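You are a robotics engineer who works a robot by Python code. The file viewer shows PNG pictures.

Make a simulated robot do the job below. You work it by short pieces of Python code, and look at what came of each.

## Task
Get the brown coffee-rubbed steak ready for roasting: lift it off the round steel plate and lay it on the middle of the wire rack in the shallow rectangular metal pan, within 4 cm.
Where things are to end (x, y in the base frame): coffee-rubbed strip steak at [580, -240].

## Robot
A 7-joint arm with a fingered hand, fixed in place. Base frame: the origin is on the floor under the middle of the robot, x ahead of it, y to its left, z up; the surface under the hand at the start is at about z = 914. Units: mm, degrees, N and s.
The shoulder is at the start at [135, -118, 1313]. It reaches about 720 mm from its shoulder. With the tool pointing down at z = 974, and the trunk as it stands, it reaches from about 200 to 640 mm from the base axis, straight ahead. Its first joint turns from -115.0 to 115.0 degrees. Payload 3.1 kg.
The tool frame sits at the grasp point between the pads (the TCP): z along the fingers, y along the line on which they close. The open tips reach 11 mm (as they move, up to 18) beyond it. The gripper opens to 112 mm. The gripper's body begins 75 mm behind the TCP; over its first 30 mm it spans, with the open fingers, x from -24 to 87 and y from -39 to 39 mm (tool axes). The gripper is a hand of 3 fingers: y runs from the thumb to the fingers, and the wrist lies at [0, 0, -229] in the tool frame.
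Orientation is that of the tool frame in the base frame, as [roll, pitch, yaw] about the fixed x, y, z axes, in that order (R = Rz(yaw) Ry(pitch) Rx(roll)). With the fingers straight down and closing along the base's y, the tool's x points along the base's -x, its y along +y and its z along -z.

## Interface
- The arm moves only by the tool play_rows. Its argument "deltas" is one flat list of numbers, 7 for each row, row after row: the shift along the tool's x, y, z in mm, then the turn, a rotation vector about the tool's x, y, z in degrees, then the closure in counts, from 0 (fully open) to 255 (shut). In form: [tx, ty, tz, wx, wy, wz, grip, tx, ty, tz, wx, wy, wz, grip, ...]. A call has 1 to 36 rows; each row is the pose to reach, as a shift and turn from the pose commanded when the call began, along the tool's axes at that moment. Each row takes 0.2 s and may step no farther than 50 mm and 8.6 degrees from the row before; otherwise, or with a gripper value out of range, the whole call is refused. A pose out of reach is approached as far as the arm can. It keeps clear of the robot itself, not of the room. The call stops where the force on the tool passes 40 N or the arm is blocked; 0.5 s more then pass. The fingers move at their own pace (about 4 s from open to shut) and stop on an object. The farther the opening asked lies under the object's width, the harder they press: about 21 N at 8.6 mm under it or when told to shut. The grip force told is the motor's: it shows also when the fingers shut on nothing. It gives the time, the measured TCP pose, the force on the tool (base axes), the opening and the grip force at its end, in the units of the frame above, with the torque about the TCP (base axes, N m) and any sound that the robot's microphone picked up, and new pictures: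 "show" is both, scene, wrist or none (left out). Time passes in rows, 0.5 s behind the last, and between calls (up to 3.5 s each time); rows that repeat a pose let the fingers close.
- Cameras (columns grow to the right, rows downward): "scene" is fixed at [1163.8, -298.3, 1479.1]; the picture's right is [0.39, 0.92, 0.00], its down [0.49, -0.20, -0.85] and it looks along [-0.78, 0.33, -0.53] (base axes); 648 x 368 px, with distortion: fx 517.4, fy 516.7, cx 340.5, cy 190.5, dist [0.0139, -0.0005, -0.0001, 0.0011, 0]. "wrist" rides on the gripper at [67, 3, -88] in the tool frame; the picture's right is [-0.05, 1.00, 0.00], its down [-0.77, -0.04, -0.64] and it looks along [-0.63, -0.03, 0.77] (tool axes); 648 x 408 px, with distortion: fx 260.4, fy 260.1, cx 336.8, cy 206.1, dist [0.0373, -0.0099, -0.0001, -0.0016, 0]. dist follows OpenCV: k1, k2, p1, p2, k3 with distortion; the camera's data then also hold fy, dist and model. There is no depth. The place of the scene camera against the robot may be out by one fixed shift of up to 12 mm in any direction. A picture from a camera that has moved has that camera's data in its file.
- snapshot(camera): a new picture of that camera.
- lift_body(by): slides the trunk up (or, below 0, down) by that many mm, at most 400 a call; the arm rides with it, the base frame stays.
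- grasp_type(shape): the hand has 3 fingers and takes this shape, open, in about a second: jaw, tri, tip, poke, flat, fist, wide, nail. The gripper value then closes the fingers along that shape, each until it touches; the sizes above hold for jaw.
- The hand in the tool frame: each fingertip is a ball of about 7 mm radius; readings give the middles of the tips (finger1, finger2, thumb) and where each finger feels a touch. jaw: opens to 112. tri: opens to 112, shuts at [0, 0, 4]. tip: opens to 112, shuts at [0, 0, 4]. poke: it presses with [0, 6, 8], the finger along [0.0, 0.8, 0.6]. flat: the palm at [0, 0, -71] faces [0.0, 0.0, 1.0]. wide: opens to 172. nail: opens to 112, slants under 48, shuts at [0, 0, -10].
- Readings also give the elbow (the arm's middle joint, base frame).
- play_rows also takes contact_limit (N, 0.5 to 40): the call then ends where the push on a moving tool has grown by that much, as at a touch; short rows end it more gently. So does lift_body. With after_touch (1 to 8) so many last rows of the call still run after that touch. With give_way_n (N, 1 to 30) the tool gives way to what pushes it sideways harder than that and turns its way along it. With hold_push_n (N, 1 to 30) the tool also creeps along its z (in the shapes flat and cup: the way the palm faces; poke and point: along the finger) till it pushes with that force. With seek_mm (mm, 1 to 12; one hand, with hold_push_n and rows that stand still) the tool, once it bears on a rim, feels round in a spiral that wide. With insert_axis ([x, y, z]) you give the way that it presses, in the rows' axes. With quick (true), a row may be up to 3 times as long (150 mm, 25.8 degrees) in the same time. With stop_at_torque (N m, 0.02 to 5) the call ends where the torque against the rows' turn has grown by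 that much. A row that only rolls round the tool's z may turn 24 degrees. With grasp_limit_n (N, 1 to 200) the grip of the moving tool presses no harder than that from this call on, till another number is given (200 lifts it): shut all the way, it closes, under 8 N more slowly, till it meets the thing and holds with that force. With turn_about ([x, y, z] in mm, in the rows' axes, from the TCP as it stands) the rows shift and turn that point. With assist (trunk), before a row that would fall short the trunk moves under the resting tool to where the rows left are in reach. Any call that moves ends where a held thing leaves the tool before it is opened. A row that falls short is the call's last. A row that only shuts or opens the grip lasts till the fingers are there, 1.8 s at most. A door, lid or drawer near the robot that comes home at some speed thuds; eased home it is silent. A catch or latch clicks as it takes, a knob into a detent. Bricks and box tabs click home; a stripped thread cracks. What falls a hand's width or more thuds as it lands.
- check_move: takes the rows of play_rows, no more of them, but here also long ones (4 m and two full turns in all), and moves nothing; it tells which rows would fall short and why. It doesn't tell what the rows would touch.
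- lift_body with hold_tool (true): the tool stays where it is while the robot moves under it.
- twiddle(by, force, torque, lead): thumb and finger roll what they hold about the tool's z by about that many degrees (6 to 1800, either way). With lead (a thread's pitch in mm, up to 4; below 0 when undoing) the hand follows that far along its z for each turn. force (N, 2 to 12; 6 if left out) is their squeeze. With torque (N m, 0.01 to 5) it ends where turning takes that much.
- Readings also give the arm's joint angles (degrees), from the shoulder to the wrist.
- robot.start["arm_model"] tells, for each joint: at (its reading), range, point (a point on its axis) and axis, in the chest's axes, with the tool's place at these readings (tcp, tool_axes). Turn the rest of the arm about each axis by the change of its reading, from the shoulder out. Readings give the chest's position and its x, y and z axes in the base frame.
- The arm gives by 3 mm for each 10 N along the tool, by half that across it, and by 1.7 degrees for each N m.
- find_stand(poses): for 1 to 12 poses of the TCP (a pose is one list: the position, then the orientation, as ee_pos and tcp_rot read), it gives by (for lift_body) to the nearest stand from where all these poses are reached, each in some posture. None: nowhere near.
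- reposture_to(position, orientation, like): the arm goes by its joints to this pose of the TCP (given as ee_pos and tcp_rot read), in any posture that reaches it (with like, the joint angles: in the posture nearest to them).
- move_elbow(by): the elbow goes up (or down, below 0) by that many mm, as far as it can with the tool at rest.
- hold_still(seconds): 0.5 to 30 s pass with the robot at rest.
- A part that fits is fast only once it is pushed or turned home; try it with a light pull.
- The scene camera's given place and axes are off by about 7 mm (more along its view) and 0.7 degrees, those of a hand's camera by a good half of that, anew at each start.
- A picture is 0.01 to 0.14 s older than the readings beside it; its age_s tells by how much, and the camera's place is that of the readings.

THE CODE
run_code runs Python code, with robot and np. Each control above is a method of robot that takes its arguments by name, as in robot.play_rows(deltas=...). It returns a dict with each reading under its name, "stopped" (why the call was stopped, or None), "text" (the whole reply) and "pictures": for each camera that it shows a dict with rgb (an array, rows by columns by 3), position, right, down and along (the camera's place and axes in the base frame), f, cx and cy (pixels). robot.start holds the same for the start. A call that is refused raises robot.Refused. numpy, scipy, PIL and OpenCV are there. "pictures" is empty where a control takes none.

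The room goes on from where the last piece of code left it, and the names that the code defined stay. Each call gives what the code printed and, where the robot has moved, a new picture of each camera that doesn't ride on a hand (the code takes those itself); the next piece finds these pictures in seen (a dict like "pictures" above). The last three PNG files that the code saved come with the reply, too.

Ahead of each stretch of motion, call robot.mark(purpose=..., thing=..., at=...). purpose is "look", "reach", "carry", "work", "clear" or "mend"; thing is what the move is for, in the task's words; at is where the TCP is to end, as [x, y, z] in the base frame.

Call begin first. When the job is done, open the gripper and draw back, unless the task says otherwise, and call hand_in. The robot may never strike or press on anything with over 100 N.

Request:
begin()

```text
The code runs in /workdir/runs/start0.
t: 0.0
ee_pos: [383.4, -77.0, 1244.8]
tcp_rot: [-180.0, 0.0, 179.9]
wrist_force: [-0.4, 0.2, 0.0]
wrist_torque: [0.0, 0.03, 0.03]
grip_width: 112.2
gripper_force: 0.0
shape: jaw
fingertips: [[10.0, 61.2, 4.9], [-9.9, 61.8, 5.9], [-0.6, -62.5, 3.7]]
joint angles: [57.4, -66.9, 1.8, 120.6, 0.0, 57.6, -80.5]
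elbow: [175.4, -115.2, 1567.1]
trunk travel left (down, up): [-910.0, 80.0]
chest position: [0.6, 1.1, 1333.0]
chest axes: [[1.0, 0.0004, -0.0007], [-0.0004, 1.0, 0.0], [0.0007, 0.0, 1.0]]
at 0 s; pictures: scene
```

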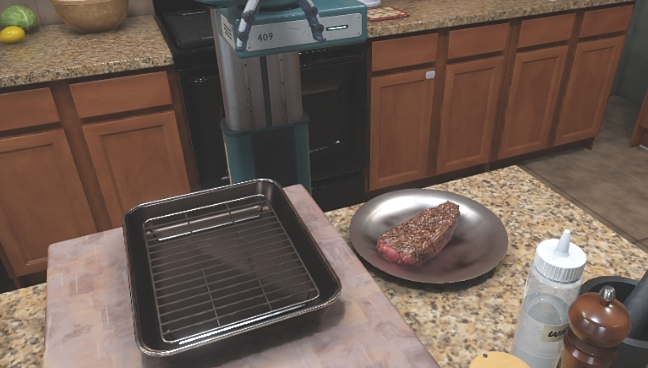

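```python
from PIL import Image
import cv2
print({k:v for k,v in robot.start.items() if k not in ('pictures','text')})
s=robot.snapshot(camera='scene'); w=robot.snapshot(camera='wrist')
S0=s['pictures']['scene']; W0=w['pictures']['wrist']
for P in (S0,W0): print({k:v for k,v in P.items() if k!='rgb'})
Image.fromarray(S0['rgb']).resize((1944,1104),Image.BICUBIC).save('s0.png')
Image.fromarray(W0['rgb']).resize((1944,1224),Image.BICUBIC).save('w0.png')
```

```text
{'stopped': None, 't': 0.0, 'ee_pos': [383.4, -77.0, 1244.8], 'tcp_rot': [-180.0, 0.0, 179.9], 'wrist_force': [-0.4, 0.2, 0.0], 'wrist_torque': [0.0, 0.03, 0.03], 'grip_width': 112.2, 'gripper_force': 0.0, 'shape': 'jaw', 'fingertips': [[10.0, 61.2, 4.9], [-9.9, 61.8, 5.9], [-0.6, -62.5, 3.7]], 'joint angles': [57.4, -66.9, 1.8, 120.6, 0.0, 57.6, -80.5], 'elbow': [175.4, -115.2, 1567.1], 'trunk travel left (down, up)': [-910.0, 80.0], 'chest position': [0.6, 1.1, 1333.0], 'chest axes': [[1.0, 0.0004, -0.0007], [-0.0004, 1.0, 0.0], [0.0007, 0.0, 1.0]], 'arm_model': {'at': [57.38, -66.86, 1.79, 120.59, -0.03, 57.62, -80.49], 'range': [[-112.0, 112.0], [-135.0, 135.0], [-18.0, 155.0], [2.0, 147.0], [-164.0, 164.0], [-115.0, 115.0], [-172.0, 172.0]], 'point': [[59.2, 0.0, -99.9], [134.6, -117.9, -19.8], [134.6, -117.9, 0.2], [174.6, -111.2, 234.6], [252.8, -98.1, 223.9], [381.6, -76.6, 141.3], [381.6, -76.7, 71.3]], 'axis': [[0.0007, 0.0, -1.0], [0.0007, 0.0, -1.0], [-0.1647, 0.9863, -0.0001], [-0.1647, 0.9863, -0.0001], [0.8333, 0.1391, -0.535], [-0.165, 0.9863, -0.0005], [0.0007, -0.0004, -1.0]], 'slides': [False, False, False, False, False, False, False], 'tcp': [381.7, -76.7, -87.5], 'tool_axes': [[-1.0, 0.0002, -0.0007], [0.0002, 1.0, -0.0004], [0.0007, -0.0004, -1.0]]}}
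{'position': array([1163.8, -298.3, 1479.1]), 'right': array([0.3875, 0.9219, 0.    ]), 'down': array([ 0.4875, -0.2049, -0.8487]), 'along': array([-0.7824,  0.3289, -0.5288]), 'f': 517.4, 'cx': 340.5, 'cy': 190.5, 'fy': 516.7, 'dist': array([ 0.0139, -0.0005, -0.0001,  0.0011,  0.    ]), 'model': 'radial', 'age_s': 0.026}
{'position': array([ 315.7,  -74.1, 1332.3]), 'right': array([ 4.590e-02,  9.989e-01, -7.000e-04]), 'down': array([ 0.7719, -0.0349,  0.6348]), 'along': array([ 0.6341, -0.0296, -0.7726]), 'f': 260.4, 'cx': 336.8, 'cy': 206.1, 'fy': 260.1, 'dist': array([ 0.0373, -0.0099, -0.0001, -0.0016,  0.    ]), 'model': 'radial', 'age_s': 0.046}
at 0 s; pictures: s0.png, w0.png
```

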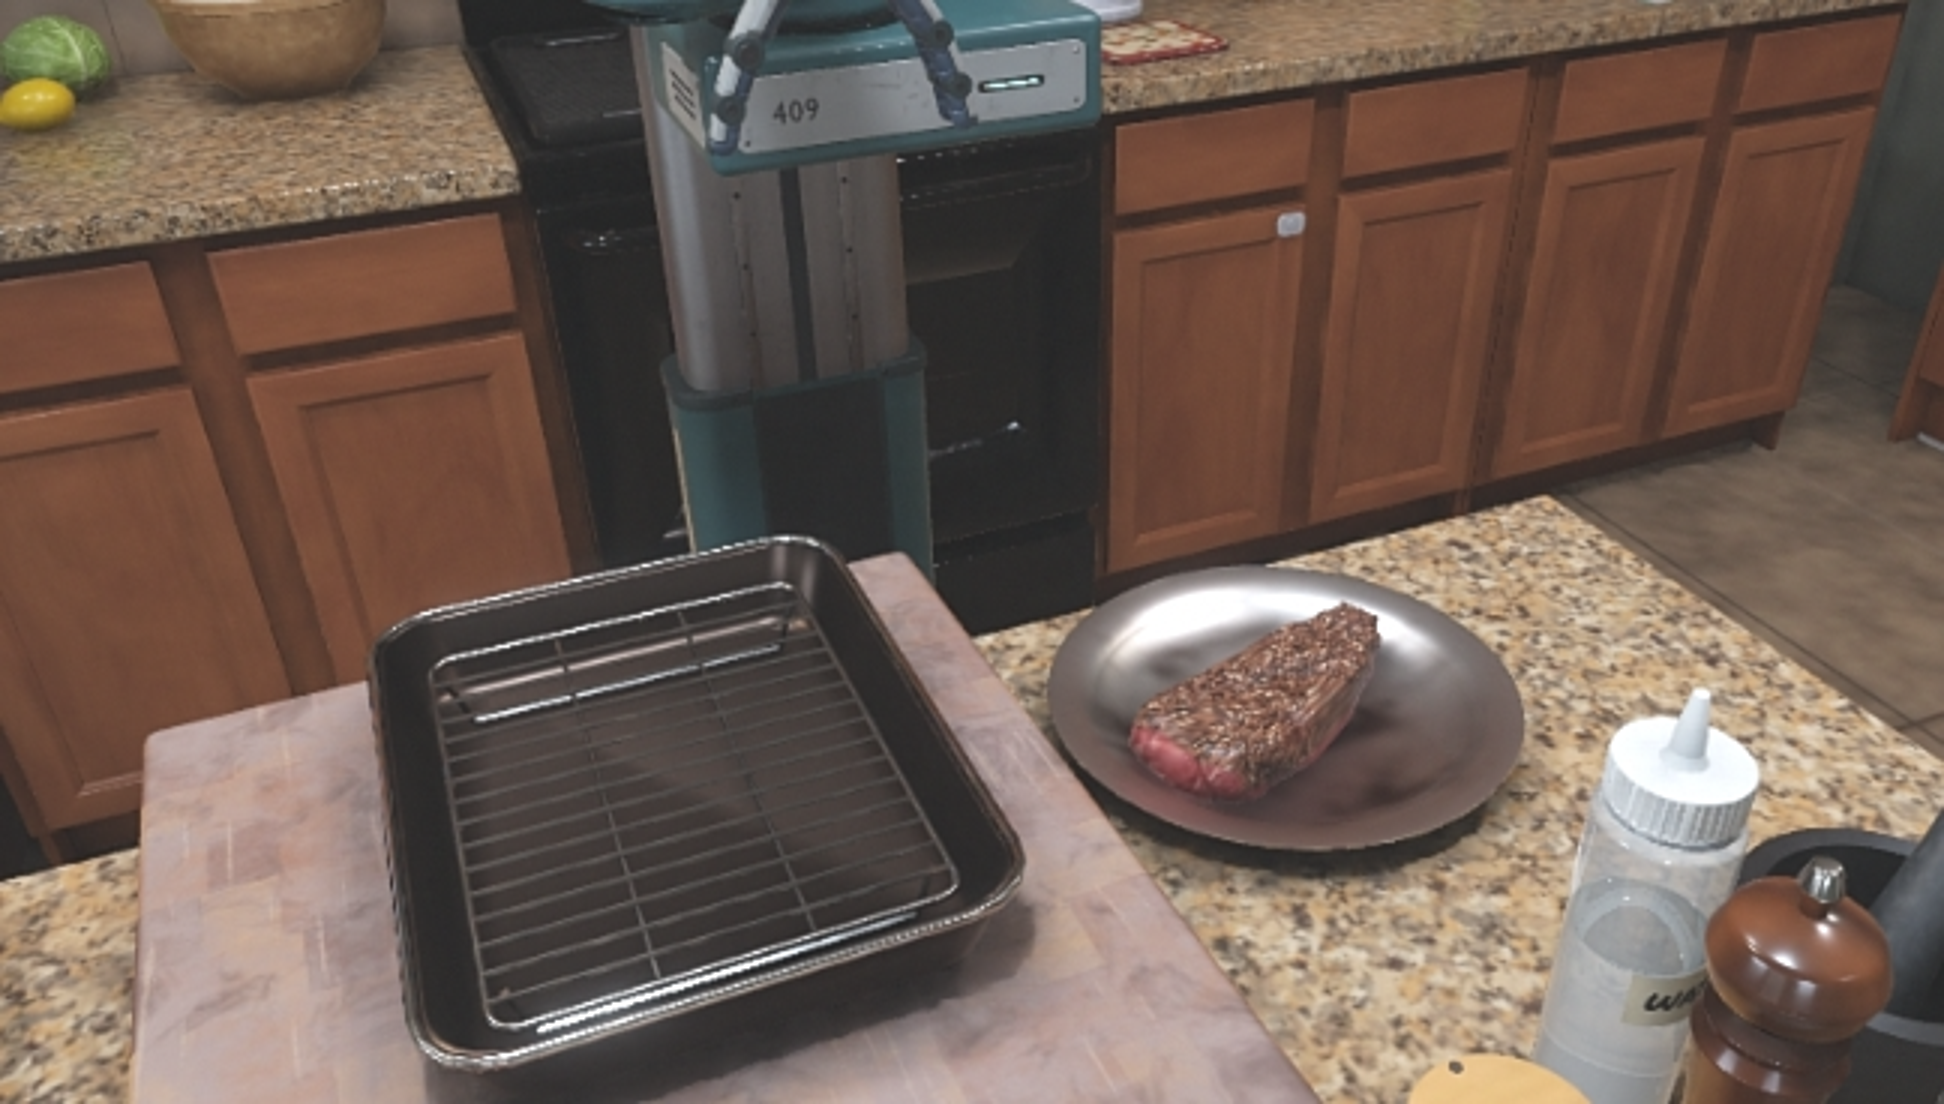

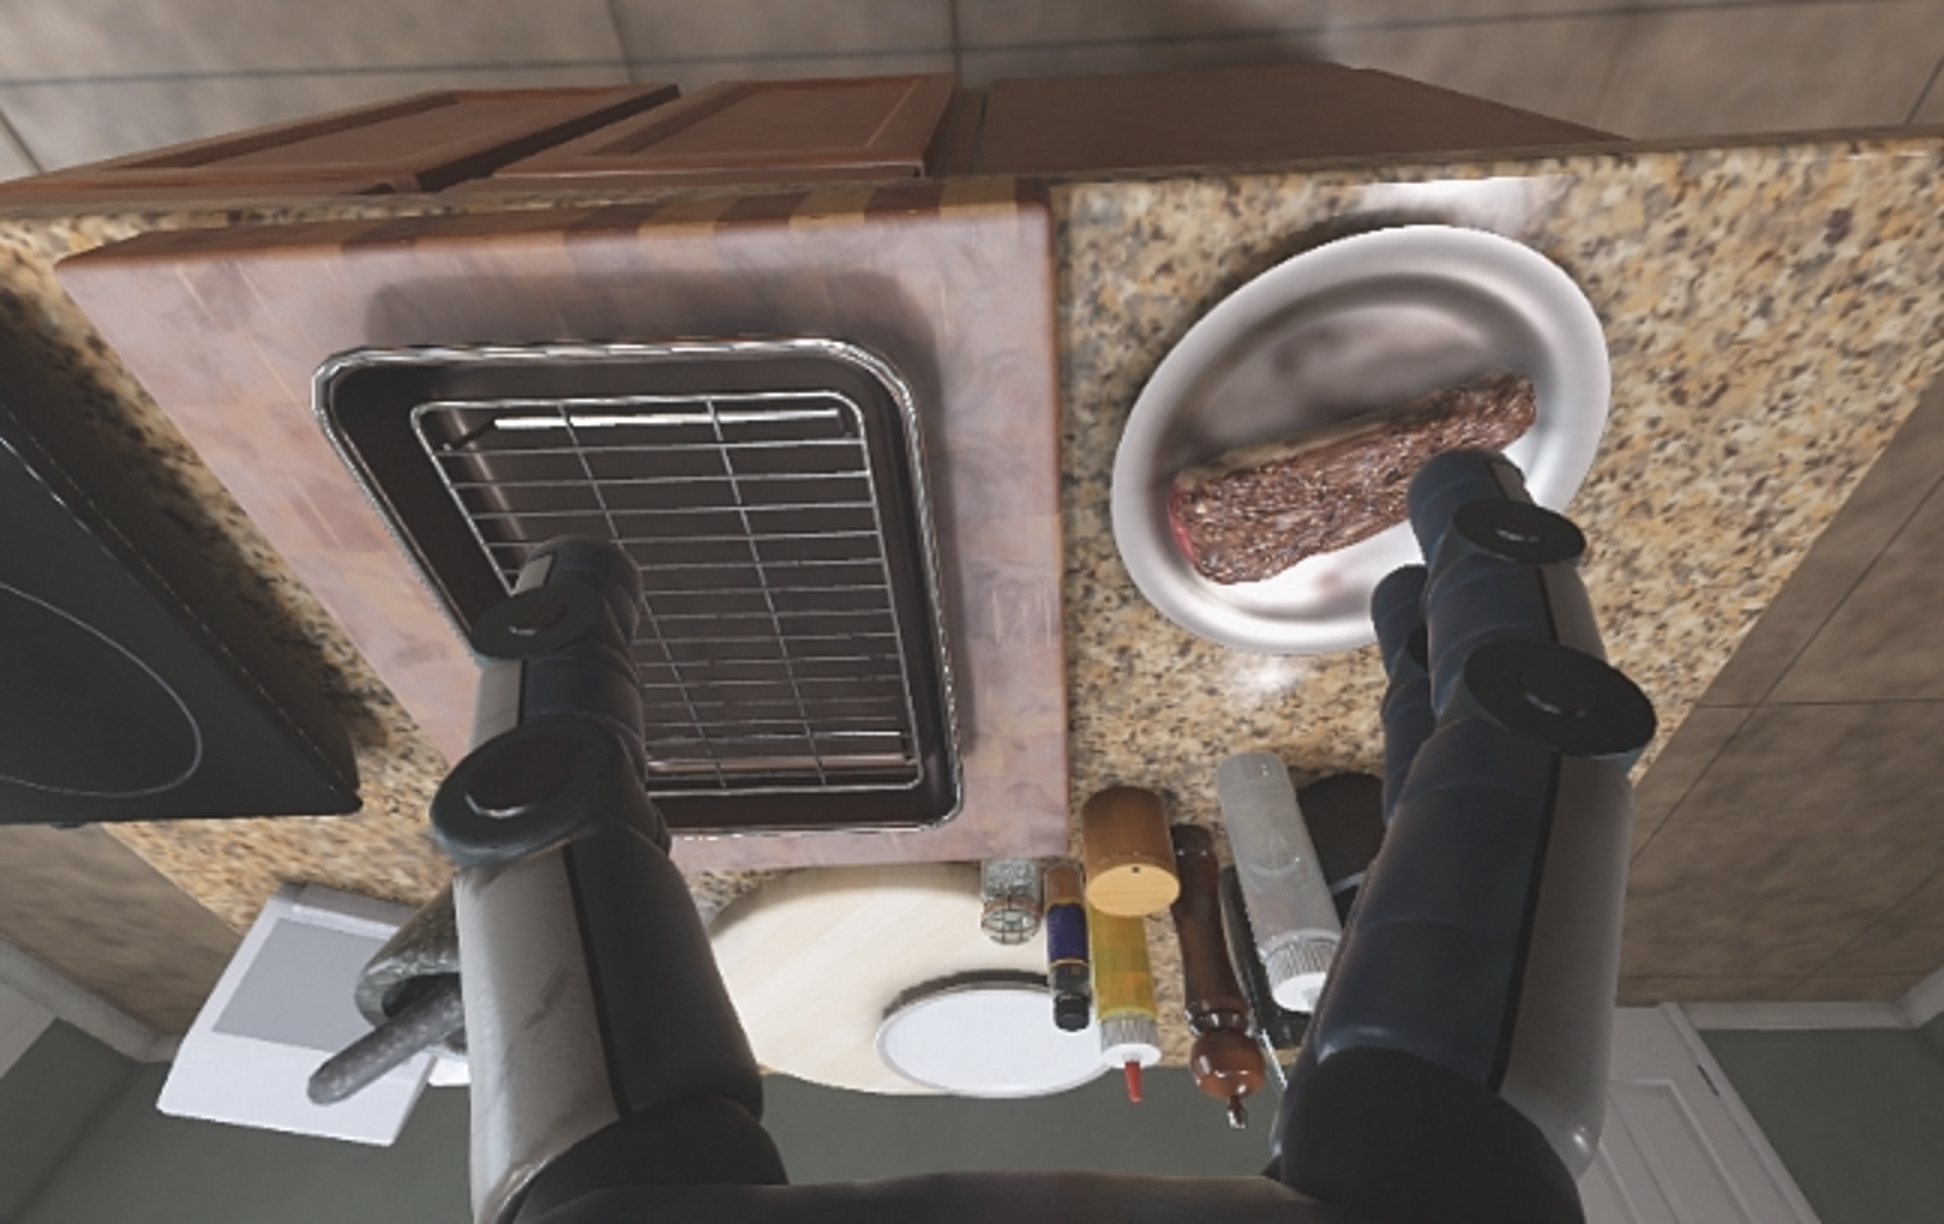

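```python
def ray(P,u,v):
    K=np.array([[P['f'],0,P['cx']],[0,P['fy'],P['cy']],[0,0,1]])
    x,y=cv2.undistortPoints(np.array([[[u,v]]],float),K,np.array(P['dist'],float))[0,0]
    d=x*np.array(P['right'])+y*np.array(P['down'])+np.array(P['along'])
    return np.array(P['position'],float),d/np.linalg.norm(d)
def onz(P,u,v,z):
    o,d=ray(P,u,v); return o+d*(z-o[2])/d[2]
def proj(P,X):
    X=np.atleast_2d(np.array(X,float))-P['position']
    c=np.stack([X@P['right'],X@P['down'],X@P['along']],1)
    K=np.array([[P['f'],0,P['cx']],[0,P['fy'],P['cy']],[0,0,1]])
    return cv2.projectPoints(c,np.zeros(3),np.zeros(3),K,np.array(P['dist'],float))[0][:,0]
def tri(*obs):
    A=np.zeros((3,3));b=np.zeros(3);R=[]
    for P,u,v in obs:
        o,d=ray(P,u,v);M=np.eye(3)-np.outer(d,d);A+=M;b+=M@o;R.append((o,M))
    X=np.linalg.solve(A,b)
    return X.round(1),[round(float(np.linalg.norm(M@(X-o))),1) for o,M in R]
q=lambda u,v:((u+.5)/3-.5,(v+.5)/3-.5)
pairs={'rack near +y':((795,583),(853,395)),'rack near -y':((432,662),(413,405)),'rack far +y':((960,890),(920,785)),
'board near +y':((903,553),(1048,207)),'board near -y':((148,735),(57,264)),'steak tip':((1360,607),(1533,392)),
'wire1':((558,640),(560,404)),'wire2':((680,612),(711,399)),'wire2 far':((815,935),(825,787)),'wire1 far':((660,980),(722,790)),'nozzle':((1701,692),(1320,1035)),'mill top':((1822,862),(1237,1122)),'hole':((1456,1067),(1136,870))}
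for k,(a,b) in pairs.items(): print(k,tri((S0,*q(*a)),(W0,*q(*b))))
def crop(P,box,sc,name):
    im=Image.fromarray(P['rgb']).crop(box); im=im.resize((im.width*sc,im.height*sc),Image.BICUBIC); im.save(name); return im
crop(S0,(340,175,520,295),9,'a.png'); crop(W0,(360,65,545,225),8,'b.png')
```

```text
rack near +y (array([ 448.1, -139.8, 1023.1]), [6.1, 6.1])
rack near -y (array([ 445.8, -326.2, 1020.2]), [1.7, 1.7])
rack far +y (array([ 706.2, -142.3, 1019.9]), [7.3, 7.3])
board near +y (array([389.3, -57.7, 989.2]), [5.6, 5.6])
board near -y (array([ 396.7, -469.3,  981.2]), [1.3, 1.3])
steak tip (array([499.9, 198.3, 944.7]), [11.2, 11.2])
wire1 (array([ 448. , -265.2, 1019.4]), [3.3, 3.3])
wire2 (array([ 448. , -201.5, 1020.3]), [3.9, 3.9])
wire2 far (array([ 705.5, -203.7, 1018.4]), [5.7, 5.7])
wire1 far (array([ 704.1, -267.3, 1018.4]), [6.3, 6.3])
nozzle (array([ 832.3,  102. , 1128.5]), [13.8, 13.8])
mill top (array([ 926.6,   59. , 1142.2]), [11.5, 11.5])
hole (array([850.2,   5.3, 995.2]), [9.9, 9.9])
at 0 s; pictures: a.png, b.png
```

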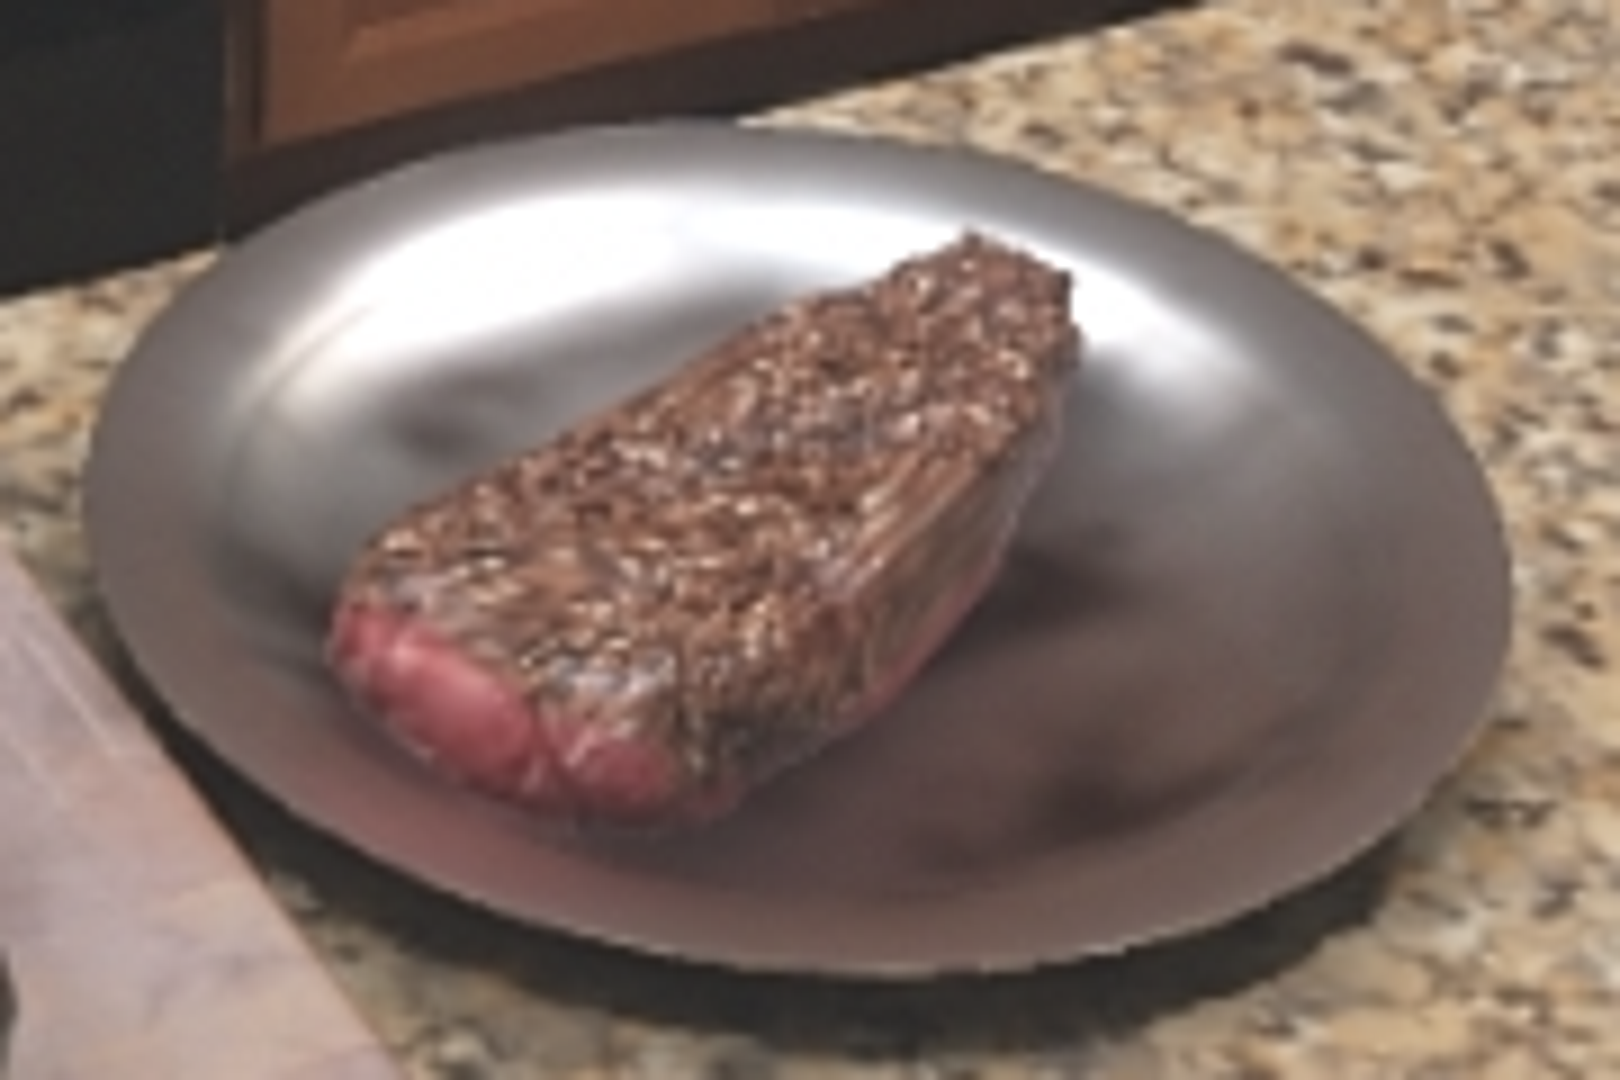

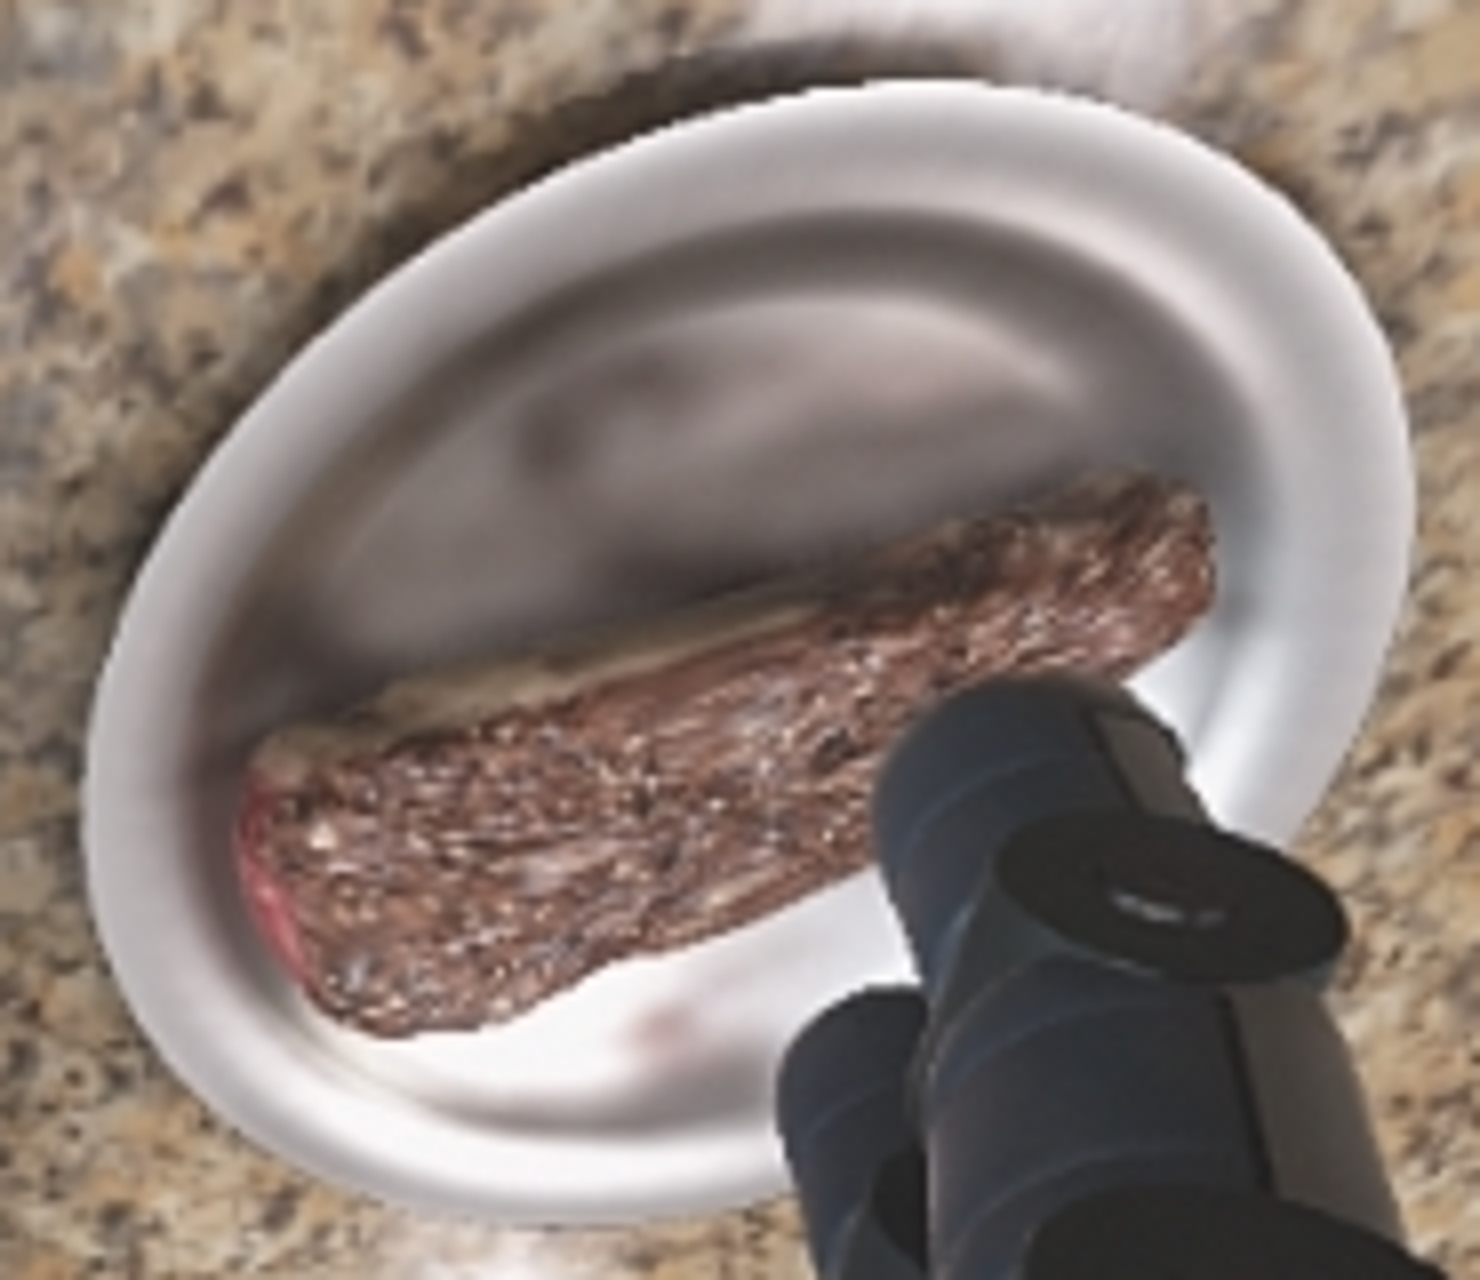

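```python
from scipy.spatial.transform import Rotation as Rot
from scipy.optimize import least_squares
def Rm(rpy): return Rot.from_euler('xyz',rpy,degrees=True).as_matrix()
st=robot.start
tips=np.array(st['ee_pos'])+np.array(st['fingertips'])@Rm(st['tcp_rot']).T
print(tips, proj(S0,tips), proj(W0,tips))
from PIL import ImageDraw
def cropm(P,box,sc,name,pts=None,r=4):
    im=Image.fromarray(P['rgb']).crop(box); im=im.resize((im.width*sc,im.height*sc),Image.BICUBIC)
    d=ImageDraw.Draw(im)
    if pts is not None:
        for u,v in proj(P,pts):
            x=(u+.5-box[0])*sc;y=(v+.5-box[1])*sc; d.ellipse([x-r,y-r,x+r,y+r],outline='lime',width=2)
    im.save(name)
cropm(S0,(220,0,340,70),12,'a.png',tips)
qa=lambda u,v:(340+(u+.5)/9-.5,175+(v+.5)/9-.5)
qb=lambda u,v:(360+(u+.5)/8-.5,65+(v+.5)/8-.5)
for z in (945,955):
  print(z,'wrist',[onz(W0,*qb(*p),z)[:2].round().tolist() for p in [(270,790),(500,715),(820,615),(1150,480),(1210,500),(1210,600),(1130,675),(870,865),(620,960),(500,1025),(370,1035),(310,985)]])
  print(z,'scene',[onz(S0,*qa(*p),z)[:2].round().tolist() for p in [(350,590),(400,520),(550,440),(800,300),(970,232),(1070,275),(1060,380),(960,490),(830,610),(690,700),(540,700)]])
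```

```text
[[ 373.50682933  -15.78263993 1239.9       ]
 [ 393.40784621  -15.21737288 1238.9       ]
 [ 383.89091606 -139.500952   1241.1       ]] [[312.23869954  42.21180222]
 [316.90821016  46.10205238]
 [238.17239335  52.19238349]] [[487.49525927 166.38047018]
 [473.60521336 203.10884113]
 [195.12293962 199.32331926]]
945 wrist [[544.0, 11.0], [529.0, 56.0], [510.0, 116.0], [485.0, 170.0], [490.0, 183.0], [511.0, 191.0], [526.0, 181.0], [569.0, 142.0], [592.0, 93.0], [609.0, 69.0], [610.0, 40.0], [595.0, 25.0]]
945 scene [[545.0, 31.0], [529.0, 50.0], [517.0, 89.0], [493.0, 160.0], [484.0, 207.0], [506.0, 217.0], [538.0, 193.0], [562.0, 154.0], [585.0, 111.0], [598.0, 74.0], [588.0, 49.0]]
955 wrist [[538.0, 9.0], [523.0, 53.0], [505.0, 111.0], [481.0, 164.0], [485.0, 176.0], [506.0, 184.0], [521.0, 174.0], [563.0, 136.0], [585.0, 89.0], [601.0, 66.0], [603.0, 37.0], [588.0, 22.0]]
955 scene [[556.0, 25.0], [541.0, 44.0], [529.0, 82.0], [505.0, 152.0], [497.0, 197.0], [519.0, 207.0], [550.0, 184.0], [573.0, 146.0], [596.0, 104.0], [609.0, 67.0], [598.0, 42.0]]
at 0 s; pictures: a.png
```

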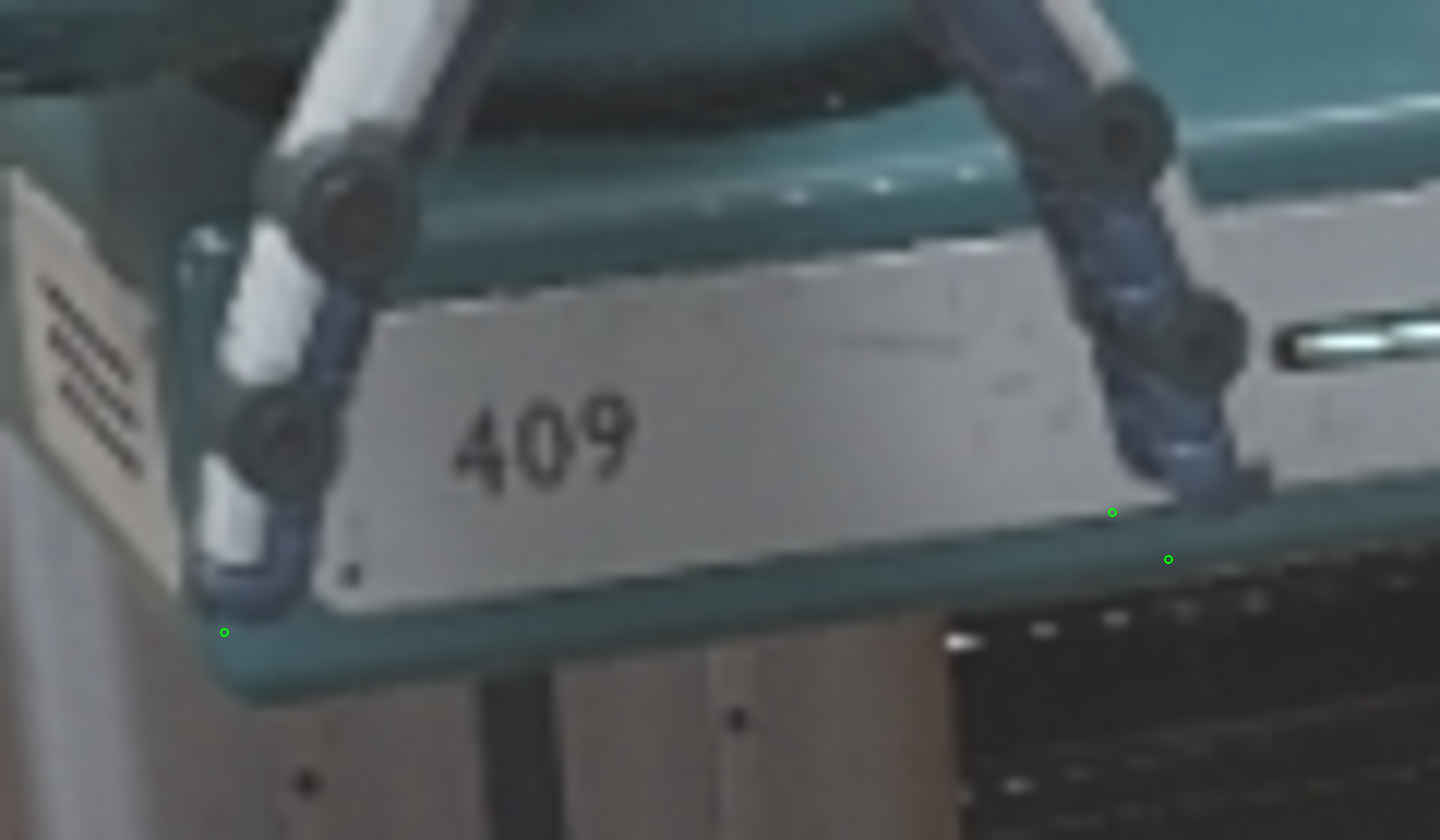

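```python
def adj(P,p):
    A=np.stack([P['right'],P['down'],P['along']],1)
    A2=A@Rot.from_rotvec(p[3:6],degrees=True).as_matrix()
    Q=dict(P);Q['position']=np.array(P['position'])+A@p[:3];Q['right'],Q['down'],Q['along']=A2.T
    return Q
qt=lambda u,v:(220+(u+.5)/12-.5,(v+.5)/12-.5)
tipS=np.array([qt(1155,438),qt(1203,472),qt(255,570)])
tipW=np.array([q(1468,503),q(1418,612),q(583,595)])
rimS=np.array([qa(*p) for p in [(82,510),(130,360),(230,250),(450,150),(700,118),(1000,158),(1250,262),(1440,440),(1512,600),(1450,760),(1250,905),(900,975),(600,935),(300,810),(140,660)]])
rimW=np.array([qb(*p) for p in [(82,810),(130,610),(300,378),(550,172),(780,95),(940,78),(1150,120),(1330,250),(1416,500),(1370,710),(700,1212),(550,1222),(350,1170),(150,1000)]])
good=['rack near +y','rack near -y','rack far +y','board near +y','board near -y','wire1','wire2','wire2 far','wire1 far','mill top','hole']
def gap(A,a,B,b):
    o1,d1=ray(A,*a);o2,d2=ray(B,*b);n=np.cross(d1,d2);return (o2-o1)@n/np.linalg.norm(n)
def tri0(*obs):
    A=np.zeros((3,3));b=np.zeros(3)
    for P,u,v in obs:
        o,d=ray(P,u,v);M=np.eye(3)-np.outer(d,d);A+=M;b+=M@o
    return np.linalg.solve(A,b)
def res(p):
    S=adj(S0,p[:6]);W=adj(W0,p[6:12]);c=p[12:15];r=p[15]
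    o=list(p[:6]/[7,7,9,.5,.5,.5])+list(p[6:12]/[2.5,2.5,3,.3,.3,.3])
    o+=list((proj(S,tips)-tipS).ravel()/1)+list((proj(W,tips)-tipW).ravel()/3)
    for k in good:
        a,b=pairs[k];o.append(gap(S,q(*a),W,q(*b))/2.5)
    for P,rim in((S,rimS),(W,rimW)):
        for u,v in rim:o.append((np.linalg.norm(onz(P,u,v,c[2])-c)-r)/1.5)
    zs=np.array([tri0((S,*q(*pairs[k][0])),(W,*q(*pairs[k][1])))[2] for k in ['rack near +y','rack near -y','rack far +y','wire1','wire2','wire2 far','wire1 far']])
    o+=list((zs-zs.mean())/1.5)
    return np.array(o)
f=least_squares(res,np.r_[np.zeros(12),550,110,935,135],diff_step=None,x_scale='jac')
print(f.x.round(2),f.cost); print(f.fun.round(1))
S=adj(S0,f.x[:6]);W=adj(W0,f.x[6:12])
for k,(a,b) in pairs.items(): print(k,tri((S,*q(*a)),(W,*q(*b))))
for a,b in [((970,232),(1195,490)),((1070,275),(1212,590)),((385,545),(320,835)),((590,680),(345,975)),((700,440),(760,715)),((350,595),(265,795))]:
    print(tri((S,*qa(*a)),(W,*qb(*b))))
for z in (945,950,955):
  print(z,'wrist',[onz(W,*qb(*p),z)[:2].round().tolist() for p in [(270,790),(500,715),(820,615),(1150,480),(1210,500),(1210,600),(1130,675),(870,865),(620,960),(500,1025),(370,1035),(310,985)]])
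  print(z,'scene',[onz(S,*qa(*p),z)[:2].round().tolist() for p in [(350,590),(400,520),(550,440),(800,300),(970,232),(1070,275),(1060,380),(960,490),(830,610),(690,700),(540,700)]])
print('bottom scene',[onz(S,*qa(*p),920)[:2].round().tolist() for p in [(335,670),(450,770),(560,820),(700,820),(860,725),(980,600),(1040,480)]])
print('bottom wrist',[onz(W,*qb(*p),920)[:2].round().tolist() for p in [(260,740),(400,680),(600,630),(800,570),(950,520),(1120,470)]])
```

```text
[-8.7100e+00  3.7000e-01  9.4200e+00 -5.5000e-01 -4.0000e-02  8.3000e-01
 -5.0000e-01  5.0000e-02 -7.6000e-01 -2.0000e-01  2.9000e-01 -2.5000e-01
  5.4842e+02  1.0964e+02  9.3490e+02  1.3320e+02] 22.169609877929304
[-1.2  0.1  1.  -1.1 -0.1  1.7 -0.2  0.  -0.3 -0.7  1.  -0.8 -0.3 -0.8
  0.6  0.2  0.  -0.7 -1.  -0.3 -0.1 -0.3  0.5 -0.1  1.3 -0.7  0.2  0.4
 -0.9  0.2  0.2 -0.6  0.4  1.4  0.1  0.5 -0.7  0.1  0.9  1.4  0.5 -0.6
 -1.6  1.1  0.5  0.5  1.  -0.1 -0.1  0.1  1.5  0.4 -1.7  0.6  0.   0.
 -0.6 -0.8 -0.4 -0.   0.5  0.3 -2.  -1.5 -0.   0.3  0.7 -1.  -1.2  0.3
  0.9]
rack near +y (array([ 450.8, -144.8, 1017.9]), [1.7, 1.7])
rack near -y (array([ 448.9, -330.8, 1018.4]), [0.9, 0.9])
rack far +y (array([ 708.3, -147.2, 1019. ]), [0.3, 0.3])
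board near +y (array([390.4, -62. , 981.8]), [0.5, 0.5])
board near -y (array([ 399.7, -472.3,  981.8]), [1.1, 1.1])
steak tip (array([499.5, 194.5, 937.2]), [1.9, 1.9])
wire1 (array([ 451.2, -270.2, 1016.5]), [0.3, 0.3])
wire2 (array([ 451. , -206.6, 1016.2]), [0.3, 0.3])
wire2 far (array([ 708.1, -208.4, 1018.4]), [0.7, 0.7])
wire1 far (array([ 707. , -271.6, 1019.4]), [0.5, 0.5])
nozzle (array([ 828.8,   98. , 1124.8]), [4.1, 4.1])
mill top (array([ 922. ,   55.3, 1139.2]), [1.7, 1.7])
hole (array([8.487e+02, 3.000e-01, 9.934e+02]), [0.2, 0.2])
(array([491.3, 187.9, 938.1]), [1.5, 1.5])
(array([512.4, 198.6, 937.8]), [0.8, 0.8])
(array([552.3,  22.5, 952.4]), [0.3, 0.3])
(array([595.4,  37.7, 945.7]), [3.4, 3.4])
(array([531.8, 107.1, 941. ]), [5.9, 5.9])
(array([549.9,  14.6, 940.6]), [1.9, 1.9])
945 wrist [[545.0, 13.0], [530.0, 58.0], [510.0, 118.0], [485.0, 172.0], [490.0, 185.0], [511.0, 193.0], [526.0, 183.0], [570.0, 144.0], [593.0, 96.0], [610.0, 72.0], [612.0, 42.0], [597.0, 27.0]]
945 scene [[553.0, 15.0], [538.0, 33.0], [527.0, 71.0], [506.0, 139.0], [499.0, 183.0], [520.0, 193.0], [550.0, 171.0], [573.0, 133.0], [594.0, 92.0], [606.0, 55.0], [595.0, 31.0]]
950 wrist [[542.0, 12.0], [527.0, 57.0], [508.0, 115.0], [483.0, 169.0], [488.0, 182.0], [508.0, 190.0], [524.0, 180.0], [566.0, 142.0], [589.0, 94.0], [606.0, 70.0], [608.0, 41.0], [593.0, 26.0]]
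950 scene [[559.0, 12.0], [544.0, 30.0], [533.0, 67.0], [512.0, 135.0], [505.0, 179.0], [526.0, 188.0], [556.0, 166.0], [578.0, 129.0], [599.0, 88.0], [611.0, 52.0], [601.0, 28.0]]
955 wrist [[539.0, 10.0], [524.0, 55.0], [505.0, 113.0], [481.0, 166.0], [485.0, 178.0], [506.0, 186.0], [521.0, 177.0], [563.0, 139.0], [586.0, 91.0], [602.0, 68.0], [604.0, 39.0], [590.0, 24.0]]
955 scene [[565.0, 9.0], [550.0, 27.0], [539.0, 64.0], [518.0, 131.0], [511.0, 174.0], [532.0, 184.0], [562.0, 162.0], [584.0, 125.0], [605.0, 84.0], [616.0, 49.0], [606.0, 25.0]]
bottom scene [[545.0, 16.0], [580.0, 22.0], [600.0, 34.0], [610.0, 57.0], [599.0, 97.0], [577.0, 138.0], [549.0, 170.0]]
bottom wrist [[547.0, 15.0], [534.0, 44.0], [524.0, 85.0], [512.0, 123.0], [503.0, 151.0], [494.0, 182.0]]
at 0 s; pictures: none, as the robot has not moved
```

```python
poly=np.array([(547,15),(531,52),(512,118),(500,152),(490,185),(514,196),(546,172),(573,137),(595,95),(610,60),(603,34),(578,21)],float)
def cen(p):
    x,y=p.T;x2,y2=np.roll(x,-1),np.roll(y,-1);c=x*y2-x2*y;A=c.sum()/2
    return np.array([((x+x2)*c).sum(),((y+y2)*c).sum()])/(6*A),abs(A)
print(cen(poly))
def Rdown(yaw): return Rm([180,0,yaw])
cur={'p':np.array(st['ee_pos'],float),'R':Rm(st['tcp_rot'])}
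def rows(poses):
    o=[]
    for p,R,g in poses:
        o+=list(cur['R'].T@(np.array(p,float)-cur['p']))+list(Rot.from_matrix(cur['R'].T@R).as_rotvec(degrees=True))+[g]
    return [float(x) for x in o]
def go(poses,**k):
    r=robot.play_rows(deltas=rows(poses),**k)
    if r['stopped']: cur['p']=np.array(r['ee_pos'],float);cur['R']=Rm(r['tcp_rot'])
    else: cur['p']=np.array(poses[-1][0],float);cur['R']=poses[-1][1]
    print(r['text']);return r
print(robot.check_move(deltas=rows([([555,95,1020],Rdown(111),20),([555,95,937],Rdown(111),20),([555,95,1100],Rdown(111),20),([580,-240,1100],Rdown(180),20),([580,-240,1035],Rdown(180),20)]))['text'])
```

```text
(array([550.78488209, 100.76390791]), np.float64(11315.5))
every row is in reach
fingertips at the last pose, as now bent (base frame): [[569.0, -178.0, 1030.0], [589.0, -178.0, 1030.0], [580.0, -303.0, 1031.0]]
at 0 s; pictures: scene
```

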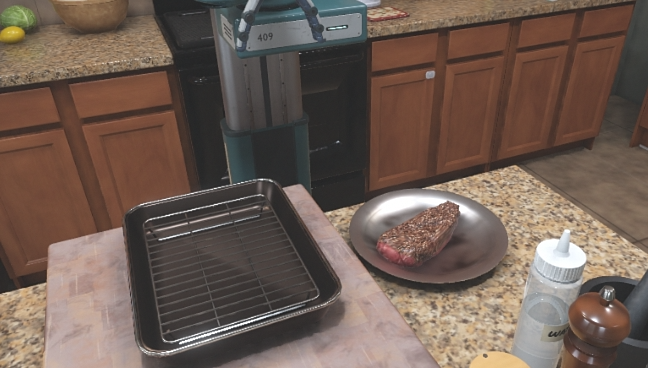

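```python
ss=lambda t:t*t*(3-2*t)
def bez(pts,t):
    pts=[np.array(p,float) for p in pts]
    while len(pts)>1: pts=[a*(1-t)+b*t for a,b in zip(pts,pts[1:])]
    return pts[0]
goal=[554,96,1010]
robot.mark(purpose='reach',thing='coffee-rubbed steak',at=goal)
N=15
P=[(bez([cur['p'],[554,96,1150],goal],ss(i/N)),Rdown(179.9+(111-179.9)*ss(i/N)),20) for i in range(1,N+1)]
r=go(P,show='both')
W1=adj(r['pictures']['wrist'],f.x[6:12]);S1=adj(r['pictures']['scene'],f.x[:6]);r1=r
cropm(W1,(0,0,648,408),3,'w1.png',np.c_[poly,np.full(len(poly),940)])
tp=np.array(r['ee_pos'])+np.array(r['fingertips'])@Rm(r['tcp_rot']).T
cropm(S1,(330,100,530,300),6,'s1.png',tp)
```

```text
t: 4.0
ee_pos: [553.5, 95.7, 1009.2]
tcp_rot: [180.0, 0.2, 111.2]
wrist_force: [0.5, 0.5, 0.0]
wrist_torque: [-0.01, -0.01, 0.01]
grip_width: 102.9
gripper_force: 0.1
shape: jaw
fingertips: [[10.2, 58.2, 5.5], [-9.7, 58.0, 5.3], [0.6, -58.2, 3.6]]
joint angles: [18.7, -40.2, 63.8, 81.1, -0.3, 34.8, 0.4]
elbow: [402.2, 37.3, 1404.1]
joints allow a turn about the tool's z of: [180.0, -170.0]
trunk travel left (down, up): [-910.0, 80.0]
chest position: [3.1, 1.3, 1332.3]
chest axes: [[1.0, 0.0, -0.0021], [0.0, 1.0, -0.0012], [0.0021, 0.0012, 1.0]]
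at 4 s; pictures: scene, w1.png, s1.png
```

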